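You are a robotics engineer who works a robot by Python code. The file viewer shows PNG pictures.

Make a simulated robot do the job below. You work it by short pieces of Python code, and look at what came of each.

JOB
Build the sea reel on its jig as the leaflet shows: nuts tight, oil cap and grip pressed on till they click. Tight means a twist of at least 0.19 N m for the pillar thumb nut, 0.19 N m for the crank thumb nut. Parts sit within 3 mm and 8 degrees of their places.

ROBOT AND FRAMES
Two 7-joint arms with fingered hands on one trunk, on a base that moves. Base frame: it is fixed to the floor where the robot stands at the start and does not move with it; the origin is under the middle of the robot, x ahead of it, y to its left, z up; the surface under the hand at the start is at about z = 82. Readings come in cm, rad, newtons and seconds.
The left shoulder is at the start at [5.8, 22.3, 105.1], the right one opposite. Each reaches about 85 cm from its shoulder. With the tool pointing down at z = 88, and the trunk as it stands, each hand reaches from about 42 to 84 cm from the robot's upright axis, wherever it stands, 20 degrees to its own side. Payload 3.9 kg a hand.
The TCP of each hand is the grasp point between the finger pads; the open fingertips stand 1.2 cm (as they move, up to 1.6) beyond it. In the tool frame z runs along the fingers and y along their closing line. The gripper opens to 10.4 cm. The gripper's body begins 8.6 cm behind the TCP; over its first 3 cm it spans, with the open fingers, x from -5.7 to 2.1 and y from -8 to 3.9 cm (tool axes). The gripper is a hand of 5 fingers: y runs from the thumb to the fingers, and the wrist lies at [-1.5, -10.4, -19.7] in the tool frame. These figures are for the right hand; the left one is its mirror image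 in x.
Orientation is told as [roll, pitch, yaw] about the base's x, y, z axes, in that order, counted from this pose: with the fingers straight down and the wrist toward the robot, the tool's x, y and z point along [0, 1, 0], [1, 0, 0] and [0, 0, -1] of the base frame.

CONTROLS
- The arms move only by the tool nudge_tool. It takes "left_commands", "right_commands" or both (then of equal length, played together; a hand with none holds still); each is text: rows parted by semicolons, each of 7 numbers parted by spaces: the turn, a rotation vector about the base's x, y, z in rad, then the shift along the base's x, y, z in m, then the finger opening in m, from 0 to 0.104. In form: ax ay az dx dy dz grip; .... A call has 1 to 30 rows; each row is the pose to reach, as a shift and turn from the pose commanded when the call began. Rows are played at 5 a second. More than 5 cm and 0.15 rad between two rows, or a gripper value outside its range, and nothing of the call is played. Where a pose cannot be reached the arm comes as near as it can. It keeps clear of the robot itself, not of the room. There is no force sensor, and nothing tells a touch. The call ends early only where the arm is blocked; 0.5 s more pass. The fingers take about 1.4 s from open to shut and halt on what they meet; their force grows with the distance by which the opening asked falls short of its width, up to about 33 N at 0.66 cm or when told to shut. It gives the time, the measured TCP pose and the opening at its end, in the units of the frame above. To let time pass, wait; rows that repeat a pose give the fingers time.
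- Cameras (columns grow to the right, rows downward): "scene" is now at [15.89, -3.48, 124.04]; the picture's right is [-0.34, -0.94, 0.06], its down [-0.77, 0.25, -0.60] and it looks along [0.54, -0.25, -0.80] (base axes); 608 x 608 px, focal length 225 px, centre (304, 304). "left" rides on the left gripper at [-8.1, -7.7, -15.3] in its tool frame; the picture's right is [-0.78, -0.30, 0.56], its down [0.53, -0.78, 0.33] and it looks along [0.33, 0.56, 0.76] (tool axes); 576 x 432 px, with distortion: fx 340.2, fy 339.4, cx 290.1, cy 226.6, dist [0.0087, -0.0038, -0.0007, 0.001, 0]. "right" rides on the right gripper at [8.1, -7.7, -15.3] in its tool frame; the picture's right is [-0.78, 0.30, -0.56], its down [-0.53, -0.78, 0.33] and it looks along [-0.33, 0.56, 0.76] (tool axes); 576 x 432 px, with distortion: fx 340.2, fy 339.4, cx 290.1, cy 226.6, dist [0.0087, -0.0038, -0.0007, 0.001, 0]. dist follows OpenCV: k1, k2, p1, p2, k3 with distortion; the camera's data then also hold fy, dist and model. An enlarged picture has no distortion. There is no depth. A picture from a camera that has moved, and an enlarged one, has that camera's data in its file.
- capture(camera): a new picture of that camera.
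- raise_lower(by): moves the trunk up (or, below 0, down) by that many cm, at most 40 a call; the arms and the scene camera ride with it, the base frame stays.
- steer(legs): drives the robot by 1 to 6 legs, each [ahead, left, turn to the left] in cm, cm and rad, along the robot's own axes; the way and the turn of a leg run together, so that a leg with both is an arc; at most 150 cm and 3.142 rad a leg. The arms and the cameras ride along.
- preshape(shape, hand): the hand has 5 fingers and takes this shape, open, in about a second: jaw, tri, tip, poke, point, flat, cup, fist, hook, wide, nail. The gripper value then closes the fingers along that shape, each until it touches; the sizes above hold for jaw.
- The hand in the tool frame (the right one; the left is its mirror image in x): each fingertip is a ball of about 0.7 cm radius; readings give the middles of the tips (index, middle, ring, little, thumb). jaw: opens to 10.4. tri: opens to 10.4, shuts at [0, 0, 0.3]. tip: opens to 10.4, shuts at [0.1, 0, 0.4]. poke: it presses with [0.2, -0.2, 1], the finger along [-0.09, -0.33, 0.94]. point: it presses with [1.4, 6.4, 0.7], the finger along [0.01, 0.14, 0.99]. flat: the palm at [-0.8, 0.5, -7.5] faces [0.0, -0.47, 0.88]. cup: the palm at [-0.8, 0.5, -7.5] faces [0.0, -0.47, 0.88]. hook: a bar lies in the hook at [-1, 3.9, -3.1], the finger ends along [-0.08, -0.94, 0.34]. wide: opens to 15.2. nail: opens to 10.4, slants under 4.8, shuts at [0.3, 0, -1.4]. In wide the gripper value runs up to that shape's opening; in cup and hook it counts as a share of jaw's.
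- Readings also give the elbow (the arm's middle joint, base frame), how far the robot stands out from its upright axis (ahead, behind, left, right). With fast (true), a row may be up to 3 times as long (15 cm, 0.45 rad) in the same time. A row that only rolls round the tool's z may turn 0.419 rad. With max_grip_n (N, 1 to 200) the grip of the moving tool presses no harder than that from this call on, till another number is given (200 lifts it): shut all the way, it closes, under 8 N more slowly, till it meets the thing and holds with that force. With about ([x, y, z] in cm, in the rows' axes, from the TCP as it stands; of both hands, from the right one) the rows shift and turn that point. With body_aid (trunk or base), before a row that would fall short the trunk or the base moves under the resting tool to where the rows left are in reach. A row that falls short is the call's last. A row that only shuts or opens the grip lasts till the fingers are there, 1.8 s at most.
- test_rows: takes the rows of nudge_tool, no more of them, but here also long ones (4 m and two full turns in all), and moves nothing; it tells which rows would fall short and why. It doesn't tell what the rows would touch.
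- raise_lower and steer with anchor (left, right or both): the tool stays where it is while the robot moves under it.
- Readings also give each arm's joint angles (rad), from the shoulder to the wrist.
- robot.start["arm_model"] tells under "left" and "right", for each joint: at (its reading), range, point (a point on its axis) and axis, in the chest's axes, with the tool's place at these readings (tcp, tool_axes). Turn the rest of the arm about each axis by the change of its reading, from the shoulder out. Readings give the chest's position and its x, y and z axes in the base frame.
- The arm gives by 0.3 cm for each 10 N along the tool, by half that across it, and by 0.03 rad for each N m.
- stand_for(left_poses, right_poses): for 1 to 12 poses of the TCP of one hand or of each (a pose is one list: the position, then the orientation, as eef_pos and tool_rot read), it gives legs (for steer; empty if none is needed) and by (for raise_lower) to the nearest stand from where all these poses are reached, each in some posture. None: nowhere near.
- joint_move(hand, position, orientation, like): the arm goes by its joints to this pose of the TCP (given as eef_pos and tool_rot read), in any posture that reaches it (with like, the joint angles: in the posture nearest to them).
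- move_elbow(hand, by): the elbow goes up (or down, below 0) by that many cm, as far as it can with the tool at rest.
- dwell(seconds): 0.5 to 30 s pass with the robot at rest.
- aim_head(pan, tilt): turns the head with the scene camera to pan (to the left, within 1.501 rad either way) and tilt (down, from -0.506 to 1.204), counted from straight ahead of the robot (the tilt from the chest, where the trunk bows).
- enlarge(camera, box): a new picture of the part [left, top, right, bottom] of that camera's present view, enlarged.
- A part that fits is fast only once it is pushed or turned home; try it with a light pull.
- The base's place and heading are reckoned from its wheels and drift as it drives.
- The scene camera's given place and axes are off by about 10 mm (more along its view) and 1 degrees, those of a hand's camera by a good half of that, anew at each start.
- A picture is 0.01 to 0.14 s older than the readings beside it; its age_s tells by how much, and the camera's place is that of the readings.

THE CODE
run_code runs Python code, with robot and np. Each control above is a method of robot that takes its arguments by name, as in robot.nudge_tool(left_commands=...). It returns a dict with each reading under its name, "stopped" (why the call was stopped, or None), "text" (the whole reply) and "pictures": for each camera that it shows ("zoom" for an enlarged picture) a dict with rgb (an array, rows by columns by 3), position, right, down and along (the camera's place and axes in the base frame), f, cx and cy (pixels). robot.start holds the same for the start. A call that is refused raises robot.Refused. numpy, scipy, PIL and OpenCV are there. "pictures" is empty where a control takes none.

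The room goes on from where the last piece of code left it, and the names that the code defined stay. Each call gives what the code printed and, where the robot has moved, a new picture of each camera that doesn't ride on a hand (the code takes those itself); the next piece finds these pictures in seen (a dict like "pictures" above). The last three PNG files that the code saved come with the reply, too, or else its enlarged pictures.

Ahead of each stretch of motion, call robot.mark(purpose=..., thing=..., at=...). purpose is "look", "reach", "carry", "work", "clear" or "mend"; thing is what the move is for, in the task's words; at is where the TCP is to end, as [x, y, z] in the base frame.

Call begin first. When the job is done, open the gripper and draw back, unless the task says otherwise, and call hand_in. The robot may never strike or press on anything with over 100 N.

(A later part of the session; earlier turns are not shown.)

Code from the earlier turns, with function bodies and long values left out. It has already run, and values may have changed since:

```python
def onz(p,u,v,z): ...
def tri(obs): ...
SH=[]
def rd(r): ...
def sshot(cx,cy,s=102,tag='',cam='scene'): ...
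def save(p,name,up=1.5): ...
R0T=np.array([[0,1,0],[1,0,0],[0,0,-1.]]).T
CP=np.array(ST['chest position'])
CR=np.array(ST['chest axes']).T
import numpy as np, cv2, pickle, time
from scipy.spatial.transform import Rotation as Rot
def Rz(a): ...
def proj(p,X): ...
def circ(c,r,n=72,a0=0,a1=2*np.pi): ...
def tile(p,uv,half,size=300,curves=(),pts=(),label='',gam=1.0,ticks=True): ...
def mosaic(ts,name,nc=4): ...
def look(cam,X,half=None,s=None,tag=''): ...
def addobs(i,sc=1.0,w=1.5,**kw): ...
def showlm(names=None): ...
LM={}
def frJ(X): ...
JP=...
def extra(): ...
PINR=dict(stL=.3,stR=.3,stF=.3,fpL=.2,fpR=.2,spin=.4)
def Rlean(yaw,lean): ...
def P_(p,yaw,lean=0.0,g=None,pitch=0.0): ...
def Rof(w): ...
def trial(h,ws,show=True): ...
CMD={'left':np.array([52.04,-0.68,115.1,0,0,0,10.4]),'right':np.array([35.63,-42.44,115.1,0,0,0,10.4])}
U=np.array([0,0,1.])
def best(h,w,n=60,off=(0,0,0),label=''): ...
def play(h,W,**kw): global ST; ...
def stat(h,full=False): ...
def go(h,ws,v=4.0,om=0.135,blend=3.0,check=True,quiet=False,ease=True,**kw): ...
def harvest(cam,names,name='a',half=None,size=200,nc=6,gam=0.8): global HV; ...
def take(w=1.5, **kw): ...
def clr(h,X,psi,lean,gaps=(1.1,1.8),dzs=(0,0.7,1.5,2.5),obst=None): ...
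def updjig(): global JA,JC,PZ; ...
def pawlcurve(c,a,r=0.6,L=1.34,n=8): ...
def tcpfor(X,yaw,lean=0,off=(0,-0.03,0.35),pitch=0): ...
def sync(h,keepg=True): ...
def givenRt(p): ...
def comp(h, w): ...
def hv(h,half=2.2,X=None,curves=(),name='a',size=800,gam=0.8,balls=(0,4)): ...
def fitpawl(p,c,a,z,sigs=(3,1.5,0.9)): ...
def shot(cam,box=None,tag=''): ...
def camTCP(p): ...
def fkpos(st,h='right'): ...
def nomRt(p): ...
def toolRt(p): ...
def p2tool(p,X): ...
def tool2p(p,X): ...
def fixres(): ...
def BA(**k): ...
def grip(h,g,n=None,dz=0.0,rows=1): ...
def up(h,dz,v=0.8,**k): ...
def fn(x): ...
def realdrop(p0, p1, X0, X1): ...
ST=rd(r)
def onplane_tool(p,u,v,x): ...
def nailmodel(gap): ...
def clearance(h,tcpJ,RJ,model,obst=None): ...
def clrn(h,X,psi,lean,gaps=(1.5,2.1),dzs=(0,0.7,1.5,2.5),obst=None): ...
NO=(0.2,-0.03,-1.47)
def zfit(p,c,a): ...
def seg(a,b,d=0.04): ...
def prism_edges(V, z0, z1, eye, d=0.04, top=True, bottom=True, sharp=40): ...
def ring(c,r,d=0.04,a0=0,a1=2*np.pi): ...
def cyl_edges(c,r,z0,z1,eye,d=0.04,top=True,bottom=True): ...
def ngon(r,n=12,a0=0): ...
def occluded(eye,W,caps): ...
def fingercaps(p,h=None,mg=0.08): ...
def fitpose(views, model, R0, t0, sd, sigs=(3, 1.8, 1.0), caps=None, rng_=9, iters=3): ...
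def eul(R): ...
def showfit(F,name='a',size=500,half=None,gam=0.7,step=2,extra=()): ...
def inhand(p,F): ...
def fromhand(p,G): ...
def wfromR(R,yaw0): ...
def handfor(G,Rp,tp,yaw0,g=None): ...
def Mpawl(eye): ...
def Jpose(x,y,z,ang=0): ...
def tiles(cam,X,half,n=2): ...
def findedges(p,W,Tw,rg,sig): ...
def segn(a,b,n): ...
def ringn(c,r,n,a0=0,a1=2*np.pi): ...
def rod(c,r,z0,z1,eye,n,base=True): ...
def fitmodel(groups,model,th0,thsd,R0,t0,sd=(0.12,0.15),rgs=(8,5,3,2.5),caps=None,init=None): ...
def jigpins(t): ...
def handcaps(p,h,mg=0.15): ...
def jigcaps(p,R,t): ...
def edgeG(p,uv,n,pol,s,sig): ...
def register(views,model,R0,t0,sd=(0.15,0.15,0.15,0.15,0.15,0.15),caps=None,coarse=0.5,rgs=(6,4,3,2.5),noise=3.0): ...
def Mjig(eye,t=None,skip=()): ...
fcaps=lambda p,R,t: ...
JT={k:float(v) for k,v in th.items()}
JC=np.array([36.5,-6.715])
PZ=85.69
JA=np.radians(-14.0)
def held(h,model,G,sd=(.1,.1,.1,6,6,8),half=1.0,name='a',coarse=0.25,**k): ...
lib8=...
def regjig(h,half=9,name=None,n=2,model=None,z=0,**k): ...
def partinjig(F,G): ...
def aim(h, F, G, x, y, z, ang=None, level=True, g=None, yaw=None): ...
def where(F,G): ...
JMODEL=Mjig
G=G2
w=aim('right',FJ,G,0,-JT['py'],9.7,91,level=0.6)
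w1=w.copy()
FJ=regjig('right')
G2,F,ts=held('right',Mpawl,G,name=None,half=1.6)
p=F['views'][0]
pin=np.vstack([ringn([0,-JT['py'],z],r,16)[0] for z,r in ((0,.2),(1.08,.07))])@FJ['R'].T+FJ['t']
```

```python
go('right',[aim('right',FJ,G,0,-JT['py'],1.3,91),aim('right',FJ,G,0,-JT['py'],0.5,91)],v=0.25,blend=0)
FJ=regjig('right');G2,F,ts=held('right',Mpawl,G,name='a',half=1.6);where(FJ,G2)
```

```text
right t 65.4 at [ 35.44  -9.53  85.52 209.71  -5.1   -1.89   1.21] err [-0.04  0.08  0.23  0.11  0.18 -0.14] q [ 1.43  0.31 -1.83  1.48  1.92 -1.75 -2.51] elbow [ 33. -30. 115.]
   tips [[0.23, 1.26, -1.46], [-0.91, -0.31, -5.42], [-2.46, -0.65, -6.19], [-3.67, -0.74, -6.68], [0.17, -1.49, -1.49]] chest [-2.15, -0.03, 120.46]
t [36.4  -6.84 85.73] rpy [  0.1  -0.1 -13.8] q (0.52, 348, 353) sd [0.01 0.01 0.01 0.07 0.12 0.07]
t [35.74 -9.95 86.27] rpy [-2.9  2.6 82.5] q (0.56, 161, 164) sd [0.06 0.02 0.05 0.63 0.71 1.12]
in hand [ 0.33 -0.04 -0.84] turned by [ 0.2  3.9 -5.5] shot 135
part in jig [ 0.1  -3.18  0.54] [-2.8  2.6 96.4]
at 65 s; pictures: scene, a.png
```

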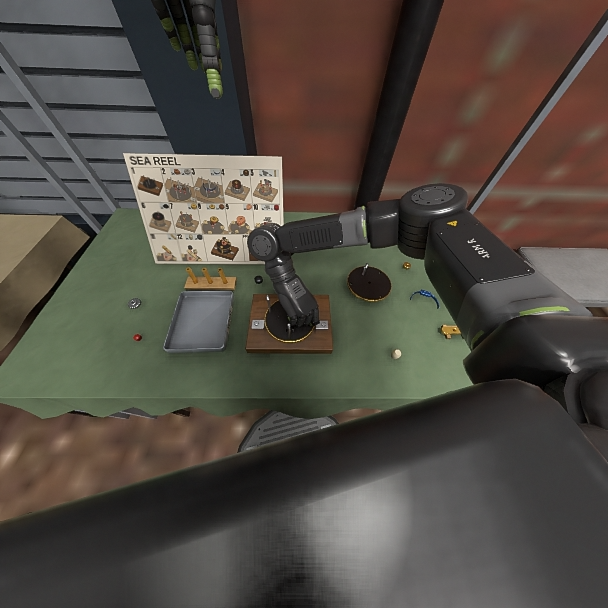

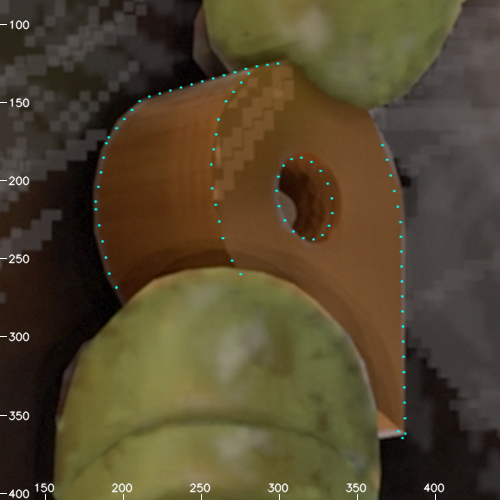

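```python
w=aim('right',FJ,G2,0.11,-3.18,0.25,90,level=False);print(w-CMD['right'])
go('right',[w],v=0.15,om=0.035)
FJ=regjig('right');G3,F,ts=held('right',Mpawl,G2,name='a',half=1.6);where(FJ,G3)
```

```text
[ 0.048  0.024 -0.293 -6.357 -0.     0.       nan]
right t 66.9 at [ 35.29  -9.51  85.15 203.3   -5.21  -1.26   1.28] err [-0.24  0.07  0.15  0.05  0.06  0.49] q [ 1.42  0.34 -1.81  1.48  1.94 -1.71 -2.44] elbow [ 33. -31. 114.]
   tips [[0.32, 1.31, -1.47], [-0.79, -0.36, -5.58], [-2.49, -0.56, -6.26], [-3.71, -0.64, -6.82], [0.33, -1.34, -1.55]] chest [-2.22, -0.02, 120.46]
t [36.27 -6.87 85.64] rpy [  0.   -0.  -13.8] q (0.5, 313, 333) sd [0.01 0.01 0.02 0.07 0.13 0.08]
t [35.56 -9.97 85.99] rpy [ 0.8  4.4 75.1] q (0.47, 153, 159) sd [0.05 0.02 0.05 0.67 0.8  1.11]
in hand [ 0.37 -0.02 -0.9 ] turned by [-4.4 -0.7  1.7] shot 140
part in jig [ 0.05 -3.18  0.35] [ 0.8  4.4 88.9]
at 67 s; pictures: scene, a.png
```

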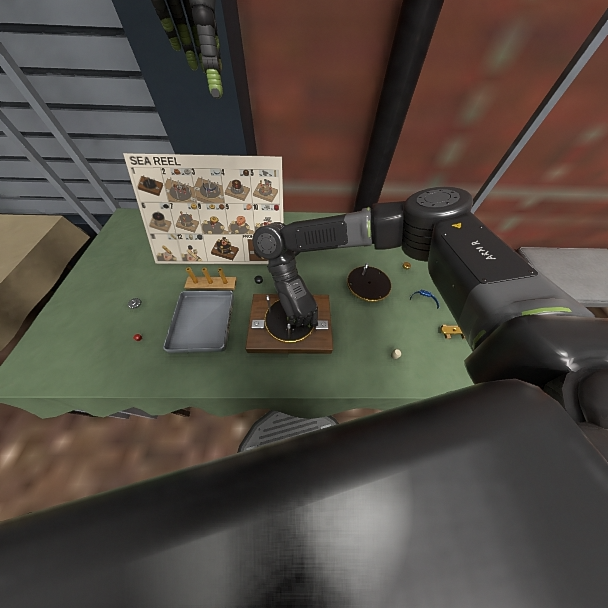

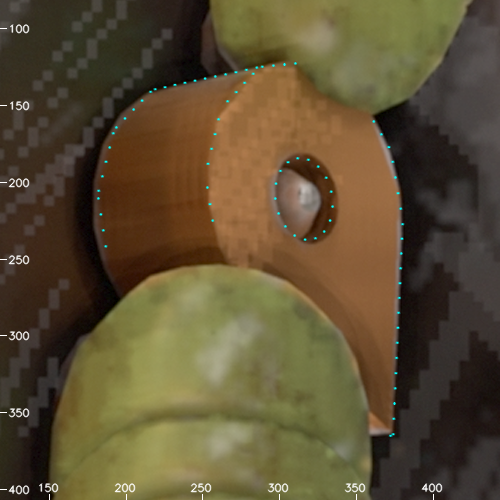

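```python
up('right',-0.15,v=0.15,quiet=True)
robot.mark(purpose='clear',thing='pawl',at=list(CMD['right'][:3]+10*U))
grip('right',1.8);grip('right',2.3)
def onjig(h,FJ,model,x,y,z,ang,half=1.6,sd=(.1,.1,.15,3,3,10),name='a',coarse=0.25,caps=fcaps):
    R=FJ['R']@Rz(np.radians(ang));t=FJ['R']@np.array([x,y,z],float)+FJ['t'];p=look(h,t+0.5*U,half=half);F=register(p,model,R,t,sd,caps=caps,coarse=coarse,rgs=(12,8,5,3,2.5));ts=showfit(F,name)
    print('on jig',(FJ['R'].T@(F['t']-FJ['t'])).round(2),eul(FJ['R'].T@F['R']).round(1));return F,ts
FJ=regjig('right');onjig('right',FJ,Mpawl,0,-3.11,0,89);
```

```text
right t 68.3 at [ 35.32  -9.64  85.2  203.47  -5.44  -1.2    1.7 ] err [-0.21 -0.06  0.35  0.22 -0.16  0.54] q [ 1.42  0.34 -1.81  1.48  1.94 -1.71 -2.45] elbow [ 33. -31. 114.]
   tips [[0.35, 1.47, -1.54], [-0.7, -0.29, -5.61], [-2.52, -0.53, -6.3], [-3.69, -0.57, -6.84], [0.27, -1.54, -1.56]] chest [-2.15, 0.01, 120.37]
right t 68.9 at [ 35.32  -9.64  85.2  203.47  -5.44  -1.2    2.15] err [-0.21 -0.06  0.35  0.22 -0.16  0.54] q [ 1.42  0.34 -1.81  1.48  1.94 -1.71 -2.45] elbow [ 33. -31. 114.]
   tips [[0.39, 1.69, -1.5], [-0.83, -0.26, -5.5], [-2.48, -0.59, -6.19], [-3.82, -0.72, -6.76], [0.27, -1.87, -1.53]] chest [-2.15, 0.02, 120.37]
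t [36.34 -6.97 85.69] rpy [  0.   -0.1 -13.8] q (0.51, 323, 340) sd [0.01 0.01 0.02 0.07 0.13 0.08]
t [35.58 -9.96 85.83] rpy [ 0.8  0.8 76.1] q (0.44, 225, 228) sd [0.04 0.02 0.04 0.53 0.48 0.72]
on jig [-0.03 -3.09  0.14] [ 0.8  0.9 90. ]
at 69 s; pictures: scene, a.png
```

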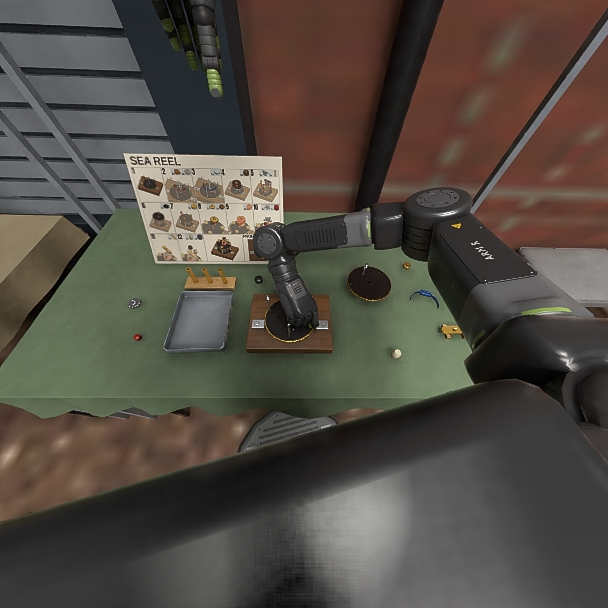

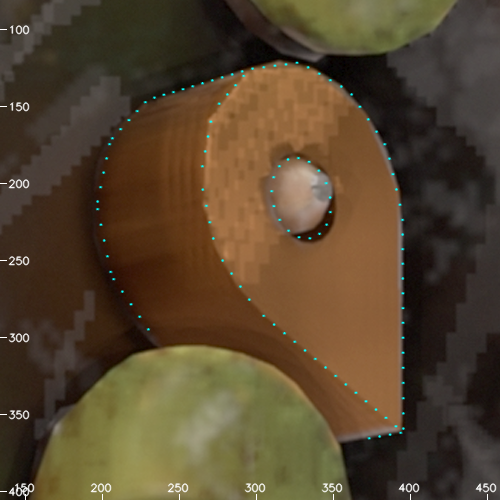

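```python
w=CMD['right'].copy();w[6]=2.7
play('right',[w+np.r_[0,0,0.1,0,0,0,0],w+np.r_[0,0,0.5,0,0,0,0],w+np.r_[0,0,1.3,2,0,0,0],w+np.r_[0,-0.1,2.5,5,0,0,0],w+np.r_[0,-0.1,4.5,5,0,0,0],w+np.r_[0,-0.1,7,5,0,0,0],w+np.r_[0,-0.1,9.5,5,0,0,0],w+np.r_[0.3,-0.5,11,3,0,0,0]]);stat('right')
FJ=regjig('right');F,ts=onjig('right',FJ,Mpawl,0,-3.11,0,89,name=None,sd=(.03,.03,.2,3,3,10),coarse=0.15)
VS=tiles('scene',frJ([0,0,PZ+1]),11);mosaic(ts+[tile(VS[0],(304,304),180,500,gam=0.7)],'a')
```

```text
right t 71.0 at [ 35.79 -10.12  96.17 206.22  -5.33  -1.72   2.6 ] err [-0.04 -0.04  0.32 -0.03 -0.05  0.03] q [ 1.65  0.37 -1.8   1.57  2.14 -1.82 -2.42] elbow [ 33. -32. 122.]
t [36.31 -6.93 85.67] rpy [ -0.1   0.  -13.9] q (0.26, 615, 630) sd [0.01 0.01 0.02 0.07 0.11 0.05]
t [35.56 -9.93 85.75] rpy [-1.1  1.5 77. ] q (0.5, 270, 271) sd [0.02 0.01 0.05 0.68 0.57 0.57]
on jig [-0.01 -3.1   0.08] [-1.1  1.4 90.9]
at 71 s; pictures: scene, a.png
```

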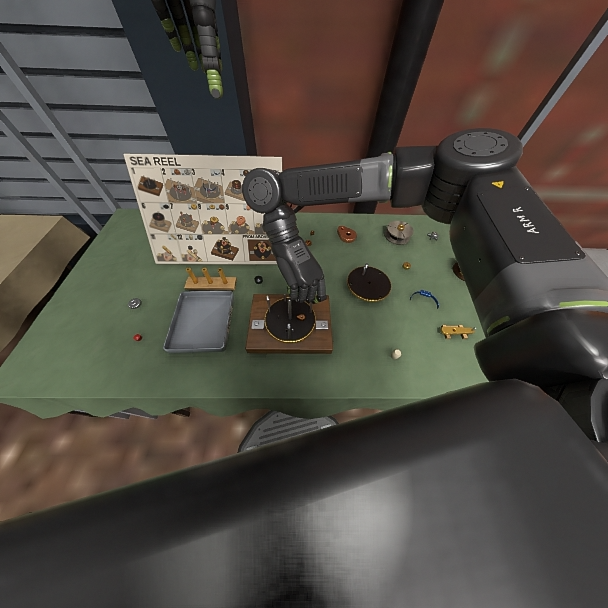

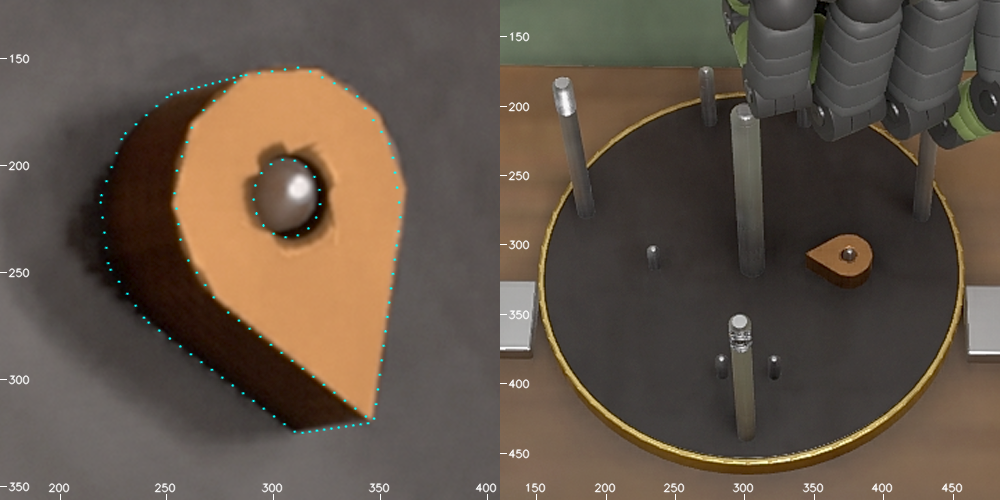

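```python
lib9=r'''
TRUNK=14.0
def chestpose(tr,base=None):
    base=ST['robot x, y, heading'] if base is None else base
    f=tr/14.;pit=0.168+(0.0234-0.168)*min(f,1.15);p=np.array([1.39+(-2.85-1.39)*min(f,1.15),-0.12,105.75+14.3*f]);Q=Rz(base[2])
    return Q@Rot.from_rotvec([0,pit,0]).as_matrix(),Q@p+np.r_[base[:2],0]
def emul(ws,tr=None,base=None):
    R1,t1=chestpose(TRUNK);R2,t2=chestpose(TRUNK if tr is None else tr,base);Q=R1@R2.T;out=[];dth=0 if base is None else np.degrees(base[2]-ST['robot x, y, heading'][2])
    for w in ws:
        y,l,pt=wfromR(Q@Rof(w),w[3]-dth);out.append(P_(Q@(w[:3]-t2)+t1,y,l,None,pt))
    return out
def bestat(h,w,tr,base=None,n=40,label=''):
    global CP,CR
    CR,CP=chestpose(tr,base);best(h,w,n,label=label)
'''
open('lib9.py','w').write(lib9);exec(lib9)
B=LM['pawlB'].copy();print(B,np.degrees(np.arctan2(*(LM['pawlBt']-B)[[1,0]])))
gB=tcpfor([B[0],B[1],82.8],49,0,NO);pL=tcpfor(frJ([0,3.11,PZ+.8]),173,1,NO)
for tr in (4,0,-4):
    print(tr);trial('right',emul([P_([55,-18,97],120,0),P_(gB+5*U,49),P_(gB,49),P_(gB+[0.5,0,-0.5],49),P_(gB+6*U,49),P_([55,-15,97],110,0),P_(pL+11*U,173,1),P_(pL,173,1)],tr))
bestat('right',P_(gB,49),0)
```

```text
[ 72.22  -22.921  82.753] 132.5198045445177
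4
right hand would fall short: row 26, 27, 28 (row 26: the arm would meet the other arm; short by 1.8 cm and 0.087 rad; another posture of the arm reaches the last pose; with body_aid the robot looks for a place from which the rows are in reach) (of 28)
0
right hand would fall short: row 28 (row 28: the arm would meet the other arm; short by 5.8 cm and 0.0 rad; the last pose is in reach with the trunk moved by -5.0 cm; with body_aid the robot looks for a place from which the rows are in reach) (of 28)
-4
right hand would fall short: row 26 (row 26: the arm would meet the other arm; short by 1.6 cm and 0.087 rad; another posture of the arm reaches the last pose; with body_aid the robot looks for a place from which the rows are in reach) (of 28)
 [ 72. -23.  81.  49.   0.]
     B+ 0.51 [ 1.58  0.4  -1.24  0.54 -1.41  1.13  2.3 ] [ 36. -33. 101.]
     B- 0.51 [ 1.48  0.34 -0.75  0.55  1.29 -1.25 -0.85] [ 36. -32.  99.]
at 71 s; pictures: scene
```

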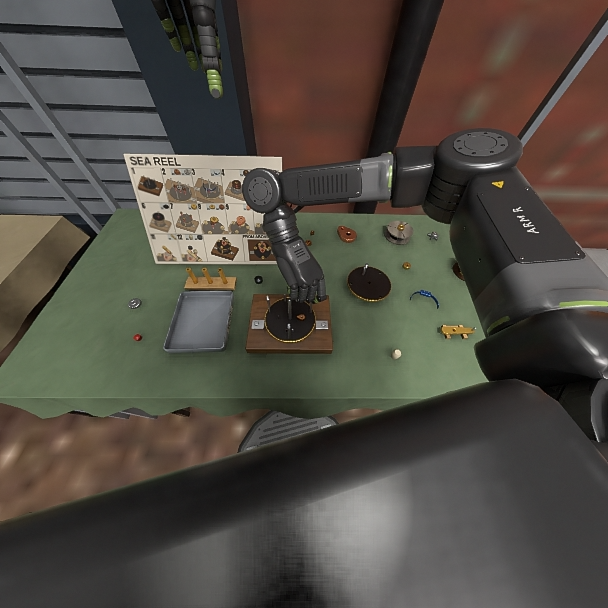

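```python
S0_=SH[10];L0_=SH[11];S1_=SH[13]
print('TR',tri([(S0_,247,116),(L0_,361.5,28.5)]),'BR',tri([(S0_,257,262),(L0_,465,255.5)]),'TL',tri([(S0_,6,102),(S1_,306,93)]),'BL',onz(S0_,72,267,82))
print('back foot',onz(SH[12],129,25,82))
def Mratchet(eye):
    return cyl_edges((0,0),RT['r'],0,RT['h'],eye,0.05,bottom=True)+cyl_edges((0,0),RT['rh'],RT['h'],RT['H'],eye,0.05)+[ring([0,0,RT['H']],RT['rb'])]
X=LM['ratchet'];print(X)
save(tile(SH[38],proj(SH[38],X),80,500,curves=[circ(X,.45,30),circ(X,.9,40),circ(X-0.35*U,1.65),circ([X[0],X[1],82],1.65)]),'a',1)
save(tile(SH[15],proj(SH[15],X),50,500,curves=[circ(X,.45,30),circ(X,.9,40),circ(X-0.35*U,1.65),circ([X[0],X[1],82],1.65)]),'b',1)
```

```text
TR (array([ 73.004, -13.026, 108.696]), [0.06, 0.06]) BR (array([58.907, -9.487, 82.599]), [0.02, 0.02]) TL (array([ 82.399,  27.531, 108.607]), [0.04, 0.04]) BL [69.15  32.046 82.   ]
back foot [ 77.935 -13.926  82.   ]
[53.762 35.954 82.903]
at 71 s; pictures: a.png, b.png
```

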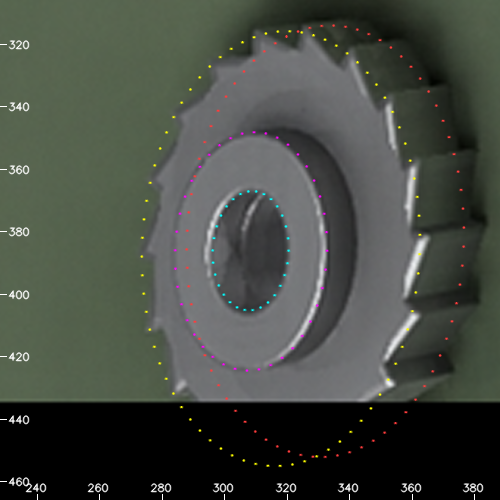

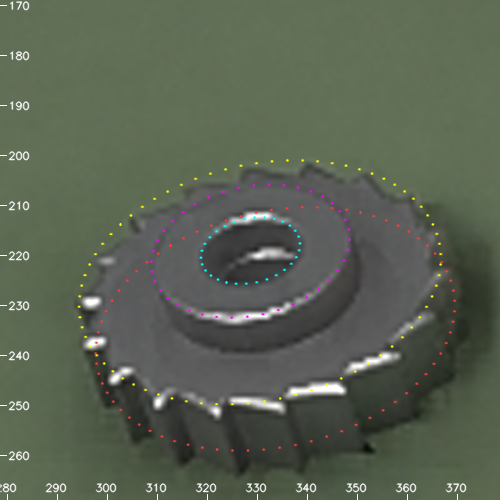

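```python
def clearance(h,tcpJ,RJ,model,obst=None):
    P,rs=model;P=P*[1 if h=='right' else -1,1,1];W=P@RJ.T+tcpJ;best=(9,None)
    for n,r in (obst or PINR).items():
        x,y,z=JP[n];d=np.hypot(np.maximum(np.hypot(W[:,0]-x,W[:,1]-y)-r,0),np.maximum(W[:,2]-z,0))-rs
        if d.min()<best[0]:best=(d.min(),n+str(d.argmin()//9))
    d=(W[:,2]-rs)[54:].min()
    if d<best[0]:best=(d,'plate')
    return best
PINR=dict(stL=.28,stR=.28,stF=.28,fpL=.25,fpR=.25,spin=.4)
def lowest(h,xy,psi,lean,gaps,thr=0.12,hc=0.75):
    R=Rlean(np.radians(psi),np.radians(lean));Ms=[nailmodel(g) for g in gaps];sg=1 if h=='right' else -1
    for z in np.arange(9,-0.1,-0.25):
        tcp=np.array([*xy,z+hc])-R@[0.25*sg,0,-1.47];c=min(clearance(h,tcp,R,M) for M in Ms)
        if c[0]<thr:return z+0.25,c[1]
    return 0,''
LE=(-25,-20,-15,-10,-5,0,8);print('left hand; lean<0 leans toward its little finger',LE)
for psi in range(-165,181,15): print(psi,''.join('%5.1f%-7s'%lowest('left',(0,0),psi,l,(3.3,4.0)) for l in LE))
```

```text
left hand; lean<0 leans toward its little finger (-25, -20, -15, -10, -5, 0, 8)
-165   6.2stR13    5.8stR13    5.2stR13    4.2stR14    6.8spin8    7.2spin7    7.2spin7  
-150   6.5stR13    6.0stR13    5.5stR13    5.0stR13    6.8spin8    7.2spin7    7.2spin7  
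-135   6.5stR12    6.2stR12    5.8stR12    5.2stR13    6.8spin8    7.2spin7    7.2spin7  
-120   6.0stR9     5.5stR9     4.8stR9     4.5stR12    6.8spin8    7.2spin7    7.2spin7  
-105   6.8stL4     6.8stL4     6.5stL4     6.5stL4     6.8spin8    7.2spin7    7.2spin7  
-90   5.0stL4     4.5stL4     3.8stL4     2.8stL5     6.8spin8    7.2spin7    7.2spin7  
-75   5.2stR1     5.2stR1     5.2stR1     5.0stR1     6.8spin8    7.2spin7    7.2spin7  
-60   2.2fpL13    1.8fpL13    1.5spin15   4.2stR2     6.8spin8    7.2spin7    7.2spin7  
-45   2.2fpL12    2.0fpL12    1.5spin15   1.8spin15   6.8spin8    7.2spin7    7.2spin7  
-30   6.0stL14    5.2stL14    4.8stL14    3.0stL14    6.8spin8    7.2spin7    7.2spin7  
-15   6.5stL13    6.0stL13    5.5stL13    4.8stL13    6.8spin8    7.2spin7    7.2spin7  
0   6.5stL13    6.5stF4     6.5stF4     6.5stF4     6.8spin8    7.2spin7    7.2spin7  
15   6.2stL12    6.0stL12    5.5stL12    5.0stL12    6.8spin8    7.2spin7    7.2spin7  
30   3.8stF5     3.2stF5     2.8stF5     1.8spin15   6.8spin8    7.2spin7    7.2spin7  
45   2.5stF5     1.0stF5     1.5spin15   1.8spin15   6.8spin8    7.2spin7    7.2spin7  
60   5.2stL1     5.2stL1     5.0stL1     4.5stL2     6.8spin8    7.2spin7    7.2spin7  
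75   5.2stF14    4.8stF14    4.8stL1     5.0stL1     6.8spin8    7.2spin7    7.2spin7  
90   6.5stF13    6.0stF13    5.5stF13    4.8stF13    6.8spin8    7.2spin7    7.2spin7  
105   6.5stF13    6.0stF13    6.0stR4     6.2stR4     6.8spin8    7.2spin7    7.2spin7  
120   6.5stF12    6.5stR4     6.5stR4     6.2stR4     6.8spin8    7.2spin7    7.2spin7  
135   5.8stF9     5.0stF9     4.0stF9     2.2stR5     6.8spin8    7.2spin7    7.2spin7  
150   3.2stR5     2.0stR5     1.5spin15   1.8spin15   6.8spin8    7.2spin7    7.2spin7  
165   5.0stF1     4.8stF2     4.2stF2     2.2fpR4     6.8spin8    7.2spin7    7.2spin7  
180   5.0stF1     5.2stF1     5.2stF1     5.2stF1     6.8spin8    7.2spin7    7.2spin7
at 71 s; pictures: none, as the robot has not moved
```

```python
NOL=(-0.25,-0.03,-1.47)
gR=tcpfor([53.6,35.8,82.75],-40,-12,NOL);pRt=tcpfor(frJ([0,0,PZ+2.3]),-62,-12,NOL);print(gR,pRt)
sync('left');CMD['left'][3:6]=0;print(CMD['left'])
for tr in (3,):
    bestat('left',P_(gR,-40,-12),tr,label='ratchet');bestat('left',P_(pRt,-62,-12),tr,label='place');bestat('left',P_(pRt+9*U,-62,-12),tr,label='above')
    bestat('left',P_([56.3,14.2,88.5],-45),tr,label='pillar');bestat('left',P_([37.1,-12.5,91.5],-90),tr,label='stR');bestat('left',P_([30.9,-5.3,91.5],-90),tr,label='stF')
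trial('left',emul([P_(gR+12*U,-40,-12),P_(gR,-40,-12)],3))
```

```text
[53.584 35.734 81.26 ] [36.46 -6.77 86.5 ]
[ 52.05  -0.65 129.13   0.     0.     0.    10.4 ]
ratchet [ 54.  36.  81. -40. -12.]
     A+ 0.25 [-0.9   2.26  0.36  1.38 -0.1   0.67  1.95] [ 24.  47. 117.]
     A- 0.11 [-1.04  2.12  0.68  1.38  2.64 -0.72 -0.93] [ 22.  50. 114.]
     B+ 0.58 [ 1.8   1.13 -1.97  1.38 -0.87  0.84  2.43] [ 20.  51. 109.]
     B- 0.94 [ 1.24  1.13 -1.14  1.38  1.89 -1.06 -0.56] [ 19.  51. 102.]
place [ 36.  -7.  87. -62. -12.]
     B+ 0.12 [ 2.42  0.08 -2.45  2.05  2.71  0.01 -0.25] [ 31.  24. 129.]
     B- 0.46 [ 1.59  0.47 -1.54  2.05  1.29 -0.95  0.63] [ 35.  35. 105.]
above [ 36.  -7.  96. -62. -12.]
     B+ 0.4 [ 1.35  0.31 -0.97  2.04 -1.84  1.49 -2.6 ] [35. 31. 98.]
     B- 0.48 [ 1.64  0.43 -1.29  2.04  1.46 -1.17  0.6 ] [ 35.  34. 107.]
pillar [ 56.  14.  88. -45.   0.]
     A- 0.13 [-1.02  2.43  0.97  1.68  1.82 -0.59  0.07] [ 29.  42. 118.]
     B+ 0.04 [ 2.33  0.55 -2.52  1.68 -0.89  0.36  2.96] [ 29.  38. 124.]
     B- 0.83 [ 1.47  0.78 -1.24  1.68  1.37 -1.11  0.08] [ 29.  44. 103.]
stR [ 37. -12.  92. -90.   0.]
     B+ 0.24 [ 2.49 -0.05 -2.33  1.83  0.05  0.31  2.09] [ 29.  19. 130.]
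     B- 0.64 [ 1.84  0.24 -1.62  1.83  1.68 -0.88  0.01] [ 37.  28. 112.]
stF [ 31.  -5.  92. -90.   0.]
     B+ 0.19 [ 2.62  0.12 -2.38  2.19  0.25  0.16  1.85] [ 26.  25. 133.]
     B- 0.33 [ 1.52  0.43 -1.28  2.19  1.45 -1.2   0.16] [ 35.  34. 103.]
left hand would fall short: row 9, 10, 11, 12, 13, 14 (row 9: joint 7 at its end (1 is at the shoulder); short by 3.5 cm and 0.07 rad; another posture of the arm reaches the last pose; with body_aid the robot looks for a place from which the rows are in reach) (of 14)
at 71 s; pictures: scene
```

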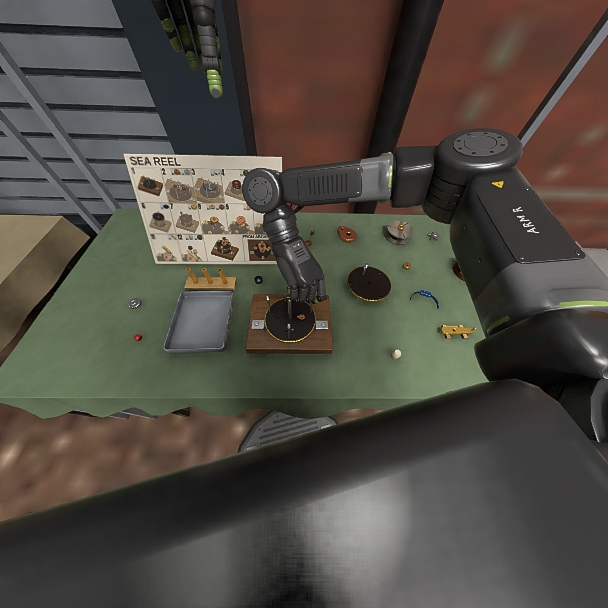

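```python
def jmove(h,w,like=None):
    global ST
    kw={} if like is None else dict(like=[float(x) for x in like])
    r=robot.joint_move(hand=h,position=[float(x) for x in w[:3]],orientation=[float(x) for x in Rot.from_matrix(Rof(w)@R0T.T).as_euler('xyz')],**kw);ST=rd(r)
    if r['stopped']:print('STOPPED',r['stopped'])
    g=CMD[h][6];CMD[h]=np.array(w);CMD[h][6]=g;stat(h)
robot.mark(purpose='reach',thing='ratchet wheel',at=[53.6,35.7,81.3])
jmove('left',P_([51.5,36,107],-35,-12),[1.6,1.1,-1.2,1.4,1.9,-1.3,-0.5])
save(shot('left'),'b',1.3)
harvest('left',['ratchet','pil1','pil2','pil3','jTL','stL','stR','spin','fpL','fpR'],half=50);
```

```text
left t 76.8 at [ 51.55  35.91 107.   -35.12 -11.86  -0.11  10.37] err [ 0.05 -0.09  0.   -0.12  0.14 -0.11] q [ 1.47  1.14 -1.19  1.4   1.87 -1.27 -0.31] elbow [ 17.  51. 119.]
at 77 s; pictures: scene, b.png, a.png
```

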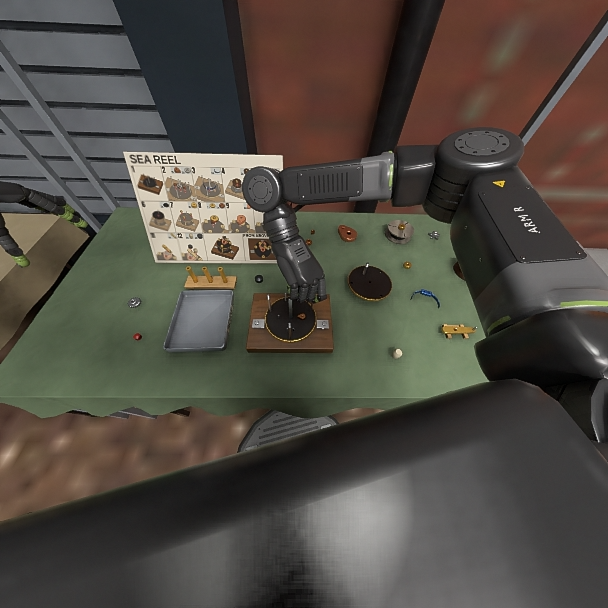

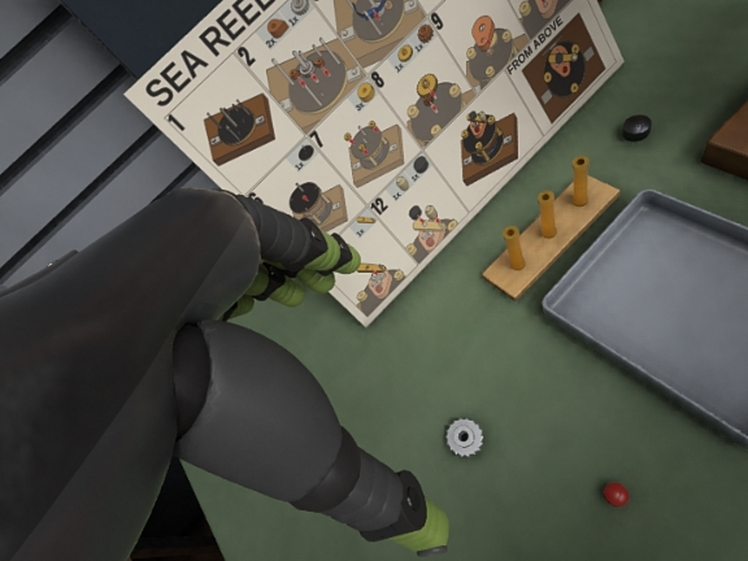

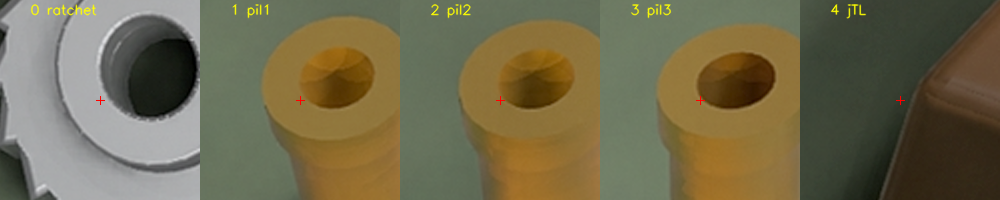

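```python
take(w=2,ratchet=(149,66),pil1=(337,77),pil2=(536,78),pil3=(736,80))
addobs(114,1.5,stL=(251,274),stR=(654,280),stF=(444,533),spin=(449,305),fpL=(407,261),fpR=(514,262),ppL=(349,454),ppR=(563,457),spL=(424,573),spR=(481,573))
BA();showlm(['ratchet','pil1','pil2','pil3','pawlB','spin','stR'])
p2_=sshot(238,58,96,'leaf2','left');save(p2_,'a',2);pcap=sshot(474,380,96,'cap','left');pbn=sshot(490,98,96,'bnut','left');prat=look('left',LM['ratchet'],half=0.1);ppil=look('left',LM['pil2']-2*U,half=5)
mosaic([pcap['rgb'],pbn['rgb'],prat['rgb'],ppil['rgb']],'b',2);print(pcap['id'])
```

```text
cost 28.5 n 162 rms px 0.72
scene [ -0.6  16.8 -15.4] [-0.16  0.85  0.13] sd [1.3 1.2 1.3] [0.05 0.07 0.05]
left [-2.4 12.5  4.4] [0.   0.33 0.66] sd [2.9 2.8 1.8] [0.09 0.09 0.08]
right [ 2.6 -0.4 -6.3] [-0.63  0.37  0.22] sd [1.5 1.4 1.4] [0.05 0.05 0.06]
big []
ratchet [53.35 35.54 83.18] [0.1  0.08 0.11]
pil1 [57.07 18.45 88.79] [0.08 0.07 0.08]
pil2 [55.98 14.09 88.79] [0.07 0.06 0.08]
pil3 [54.91  9.71 88.79] [0.07 0.06 0.08]
pawlB [ 72.07 -22.92  82.83] [0.09 0.06 0.07]
spin [36.36 -6.78 94.69] [0.12 0.05 0.15]
stR [ 37.   -12.54  93.08] [0.04 0.04 0.06]
158
at 77 s; pictures: a.png, b.png
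```

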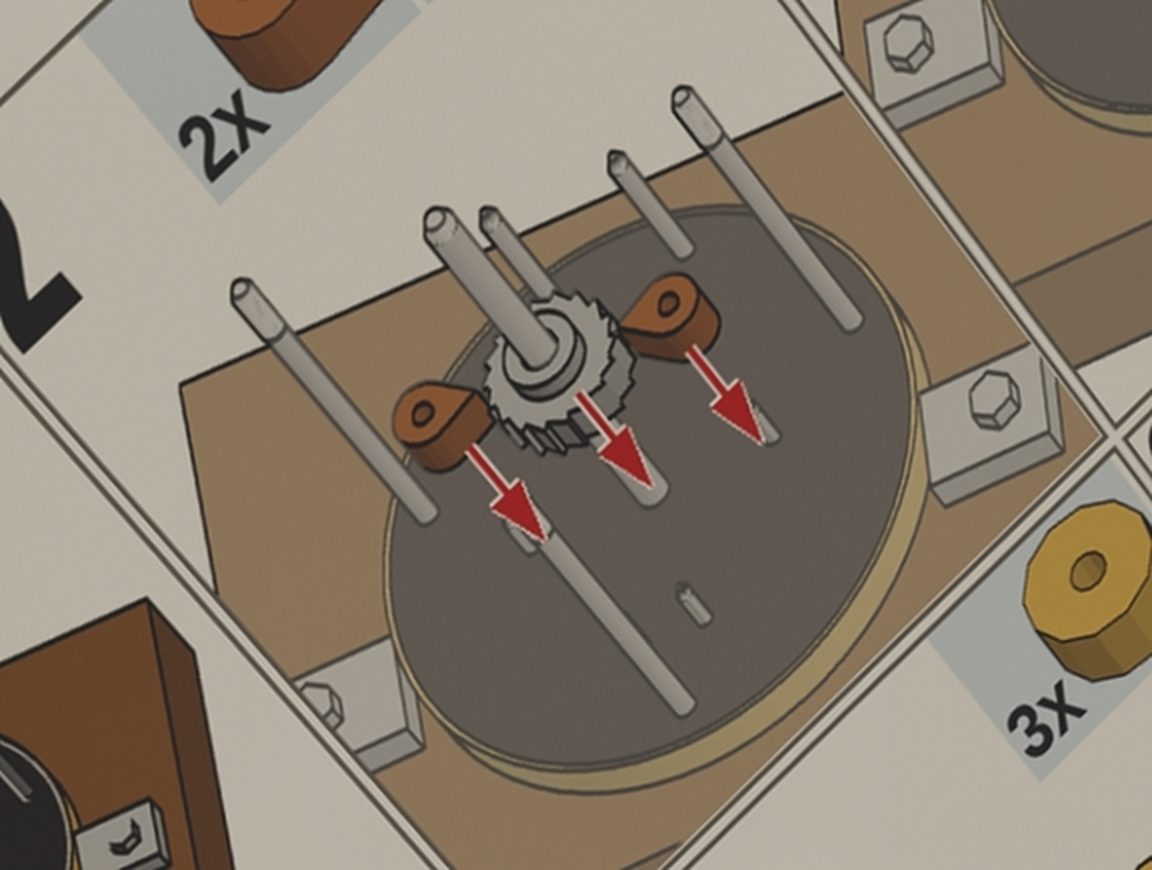

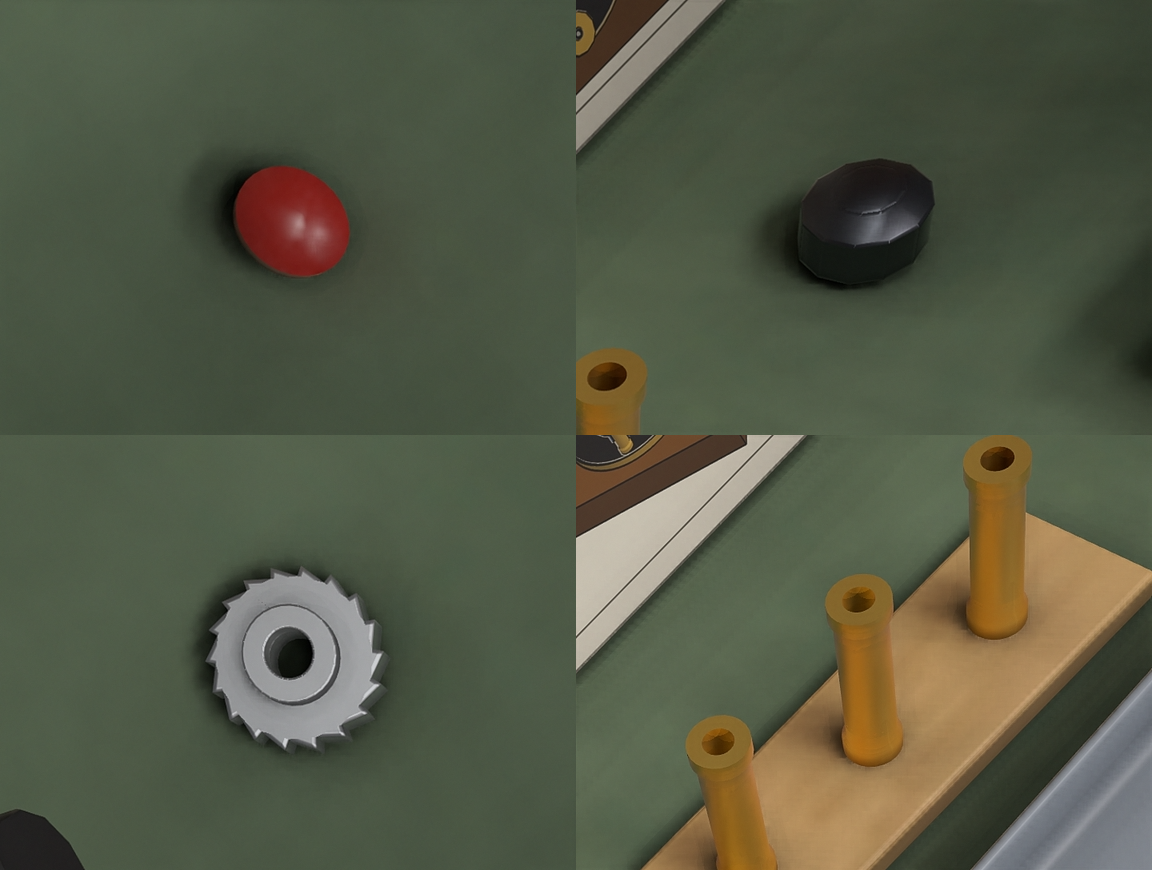

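```python
B=LM['pawlB'].copy();gB=tcpfor([B[0],B[1],82.75],49,0,NO)
robot.mark(purpose='reach',thing='pawl',at=list(gB))
go('right',[P_([45,-14,101],160,-3),P_([63,-22,104],65,0)],blend=6,v=4.5,om=0.145,max_grip_n=200)
def trunk(by,**k):
    global ST,TRUNK
    r=robot.raise_lower(by=by,**k);ST=rd(r);TRUNK+=by
    if r['stopped']:print('STOPPED',r['stopped'])
    for h in CMD:
        if k.get('anchor') not in (h,'both'):CMD[h][2]+=by
        stat(h)
    print(ST['chest position'],ST['trunk travel left (down, up)'])
trunk(-11)
save(shot('right'),'b',1.3)
harvest('right',['pawlB','pawlBt','pinion','cvS','cvB'],half=60);
```

```text
right t 81.4 at [ 62.79 -22.04 104.08  65.09   0.11   0.29   2.6 ] err [-0.21 -0.04  0.08  0.09  0.11  0.29] q [ 1.77  0.56 -1.84  0.85  2.33 -1.14 -1.  ] elbow [ 30. -38. 125.]
   tips [[0.22, 1.96, -1.34], [-0.91, -0.46, -4.79], [-2.46, -0.62, -5.64], [-3.69, -0.86, -6.21], [0.18, -2.11, -1.46]] chest [-2.14, 0.14, 120.2]
left t 83.3 at [ 51.36  36.14  96.23 -35.07 -12.09   0.17  10.37] err [-0.14  0.14  0.23 -0.07 -0.09  0.17] q [ 1.15  1.08 -0.54  1.52  1.65 -1.52 -0.22] elbow [ 19.  51. 101.]
right t 83.3 at [ 62.77 -22.04  93.42  65.09   0.11   0.17   2.6 ] err [-0.23 -0.04  0.42  0.09  0.11  0.17] q [ 1.45  0.59 -0.85  1.08  1.54 -1.49 -0.75] elbow [ 32. -39. 103.]
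[0.97, 0.07, 108.82] [-20.5, 18.6]
at 83 s; pictures: scene, b.png, a.png
```

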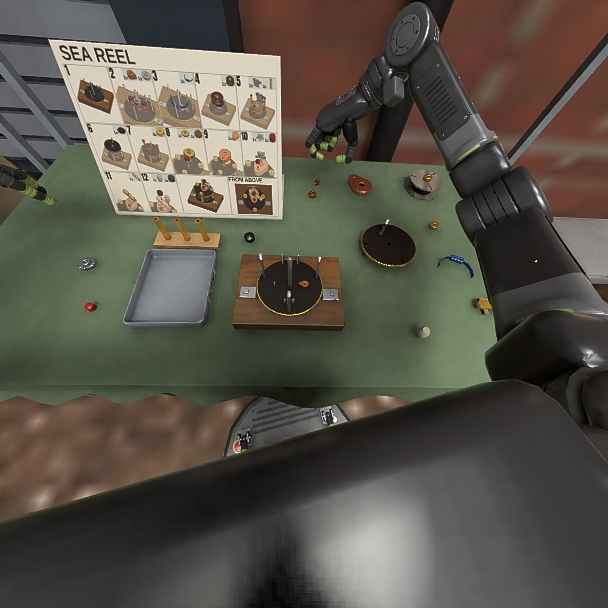

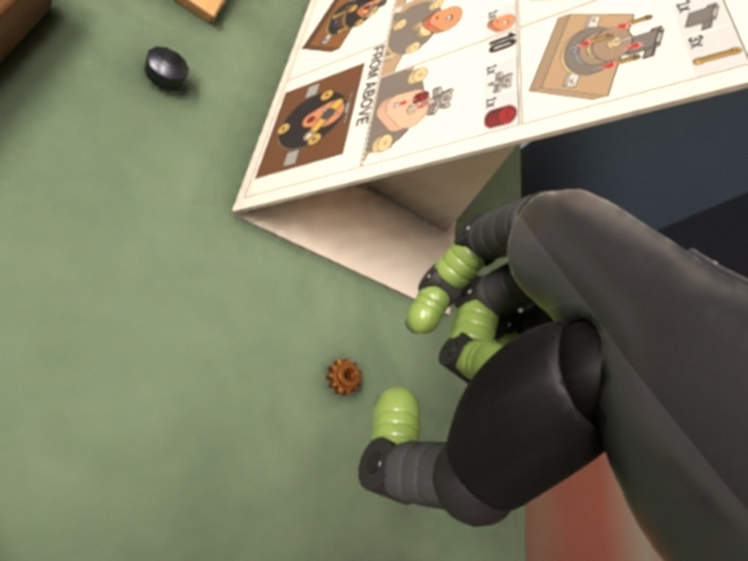

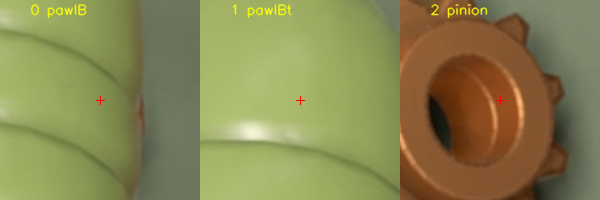

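```python
take(w=3,pinion=(474,110));ppin=look('right',LM['pinion'],half=0.1)
trial('right',[P_(gB+2.2*U,49),P_(gB+[0.5,0,-0.5],49)])
go('right',[P_(gB+[-0.5,0,5],51,0,2.7),comp('right',P_(gB+2.2*U,49,0,2.7))],v=3,blend=2)
def ontable(h,model,X,ang,half=1.2,sd=(.3,.3,.05,0,0,10),name='a',coarse=0.5,zc=0.5,caps=fcaps,rgs=(12,8,5,3,2.5)):
    p=look(h,np.array(X)+zc*U,half=half);F=register(p,model,Rz(np.radians(ang)),X,sd,caps=caps,coarse=coarse,rgs=rgs);F['ts']=showfit(F,name);F['cmd']=CMD[h].copy() if h in CMD else None
    if h in CMD:print('tool',toolRt(p)[1].round(2),'part in tool',inhand(p,F)[1].round(2),'shot',p['id'])
    return F
TZ=82.02
FB=ontable('right',Mpawl,[B[0],B[1],TZ],132.5)
```

```text
right hand would fall short: row 5 (row 5: the arm is stretched; short by 0.7 cm and 0.0 rad; the last pose is in reach with the trunk moved by -10.0 cm; with body_aid the robot looks for a place from which the rows are in reach) (of 5)
right t 85.0 at [ 72.51 -23.1   83.36  48.93  -0.17   0.     2.6 ] err [ 0.07 -0.11  0.08  0.02 -0.06  0.17] q [ 1.51  0.28 -0.86  0.34  1.41 -1.2  -0.97] elbow [ 36. -30. 104.]
   tips [[0.22, 1.96, -1.34], [-0.91, -0.46, -4.79], [-2.46, -0.62, -5.64], [-3.69, -0.86, -6.21], [0.18, -2.11, -1.46]] chest [0.89, 0.22, 108.87]
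t [ 72.05 -23.02  82.03] rpy [  0.    0.  132.5] q (0.51, 231, 231) sd [0.02 0.   0.03 0.   0.   0.36]
tool [ 72.51 -23.09  83.29] part in tool [ 0.39 -0.25  1.26] shot 166
at 85 s; pictures: scene, a.png
```

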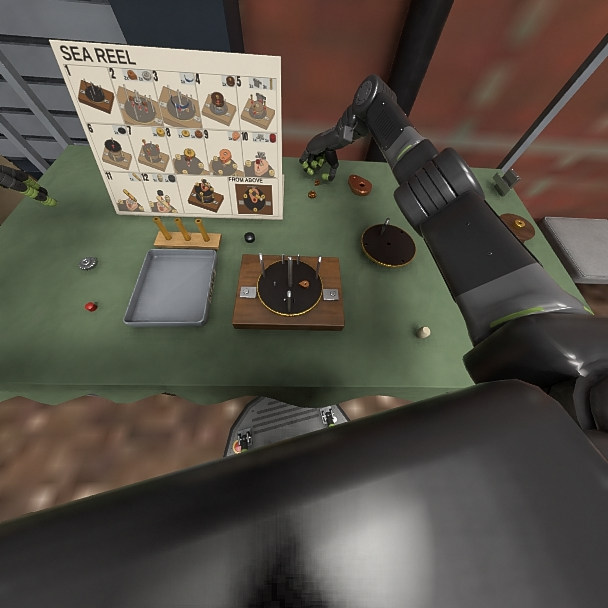

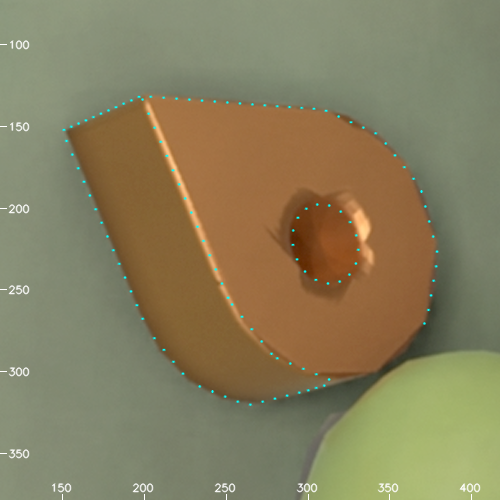

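```python
def graspcmd(h,F,off,yaw=None,pt=(0,0,0),dz=0.0,g=None):
    # command that brings the tool point off onto the part point pt (part as fitted in F)
    Rt,tt=toolRt(F['views'][0]);c=F['cmd'];d=0 if yaw is None else yaw-c[3];dR=Rz(np.radians(d))
    td=F['R']@np.array(pt,float)+F['t']-dR@Rt@np.array(off,float);return P_(c[:3]+td-tt+dz*U,c[3]+d,c[4],g,c[5])
w=graspcmd('right',FB,(0.27,0.03,-1.47),pt=(0,0,0.75),dz=-0.33);print(w)
ok=trial('right',[w,w+[0.3,0,-0.2,0,0,0,0]])[0]
if not ok:
    trunk(-3,anchor='both');FB=ontable('right',Mpawl,FB['t'],132.5);w=graspcmd('right',FB,(0.27,0.03,-1.47),pt=(0,0,0.75),dz=-0.33);print(w);trial('right',[w,w+[0.3,0,-0.2,0,0,0,0]])
```

```text
[ 72.17  -23.124  80.97   48.912  -0.115  -0.172     nan]
every row is in reach
at 85 s; pictures: scene
```

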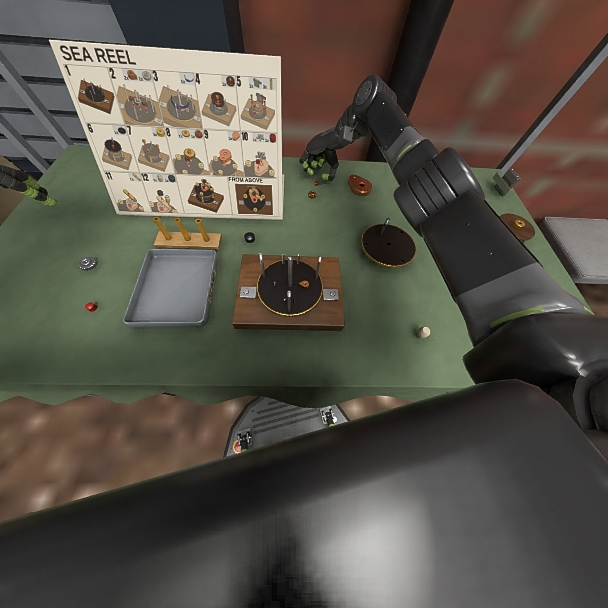

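```python
w=graspcmd('right',FB,(0.27,0.03,-1.47),pt=(0,0,0.75),dz=-0.42)
go('right',[w+[0,0,1.5,0,0,0,0],w],v=0.6,blend=0.3)
F2=ontable('right',Mpawl,FB['t'],132.5,coarse=0.3)
```

```text
right t 86.7 at [ 72.15 -23.09  81.27  48.93  -0.23  -0.06   2.66] err [-0.02  0.03  0.39  0.02 -0.11  0.11] q [ 1.46  0.29 -0.85  0.36  1.41 -1.17 -0.98] elbow [ 36. -30. 102.]
   tips [[0.22, 1.96, -1.34], [-0.91, -0.46, -4.79], [-2.46, -0.62, -5.64], [-3.69, -0.86, -6.21], [0.18, -2.11, -1.46]] chest [0.85, 0.23, 108.88]
t [ 72.03 -22.96  82.08] rpy [  0.    0.  132.3] q (0.47, 261, 262) sd [0.02 0.   0.03 0.   0.   0.33]
tool [ 72.15 -23.18  81.23] part in tool [ 0.23  0.09 -0.84] shot 167
at 87 s; pictures: scene, a.png
```

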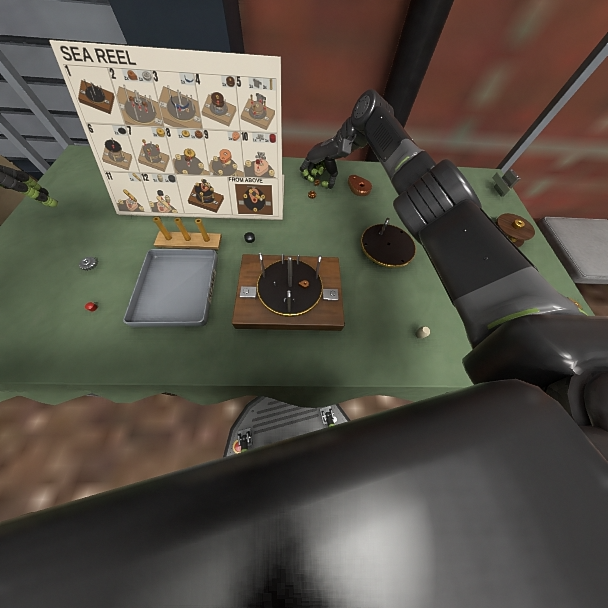

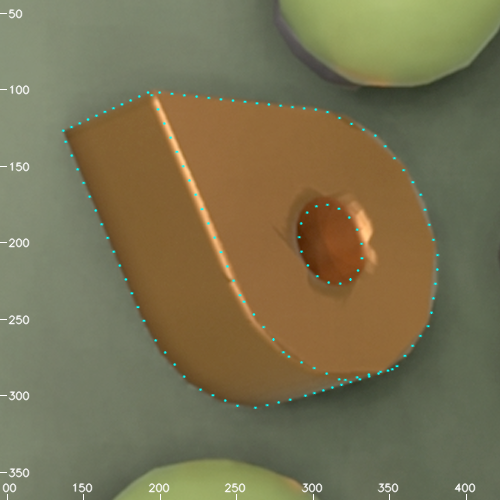

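```python
def lift(h,zs=(0.8,1.6,2.4)):
    w=CMD[h].copy();play(h,[w+np.r_[0,0,z,0,0,0,0] for z in zs]);stat(h,True)
G=inhand(F2['views'][0],F2)
grip('right',0,5,rows=2)
robot.mark(purpose='carry',thing='pawl',at=list(pL))
lift('right')
G,F,ts=held('right',Mpawl,G,sd=(.15,.1,.08,6,6,10),coarse=0.4)
```

```text
right t 87.6 at [ 72.09 -23.05  81.29  48.93  -0.23  -0.06   1.36] err [-0.08  0.07  0.41  0.02 -0.11  0.11] q [ 1.46  0.29 -0.85  0.36  1.41 -1.17 -0.97] elbow [ 36. -30. 102.]
   tips [[0.34, 1.19, -1.34], [-0.82, -0.4, -4.7], [-2.46, -0.62, -5.64], [-3.69, -0.86, -6.21], [0.21, -1.51, -1.47]] chest [0.84, 0.25, 108.87]
right t 88.6 at [ 72.09 -23.17  83.47  48.93  -0.23   0.11   1.06] err [-0.08 -0.05  0.19  0.02 -0.11  0.29] q [ 1.48  0.31 -0.85  0.43  1.39 -1.2  -0.92] elbow [ 36. -31. 103.]
   tips [[0.34, 1.19, -1.34], [-0.8, -0.39, -5.55], [-2.52, -0.71, -6.29], [-3.54, -0.65, -6.84], [0.3, -1.38, -1.55]] chest [0.89, 0.22, 108.87]
t [ 71.89 -23.11  84.18] rpy [  0.7   1.5 131.4] q (0.47, 161, 162) sd [0.04 0.01 0.05 1.09 0.49 0.77]
in hand [ 0.22 -0.06 -0.82] turned by [ 0.6 -1.3  1. ] shot 168
at 89 s; pictures: scene, a.png
```

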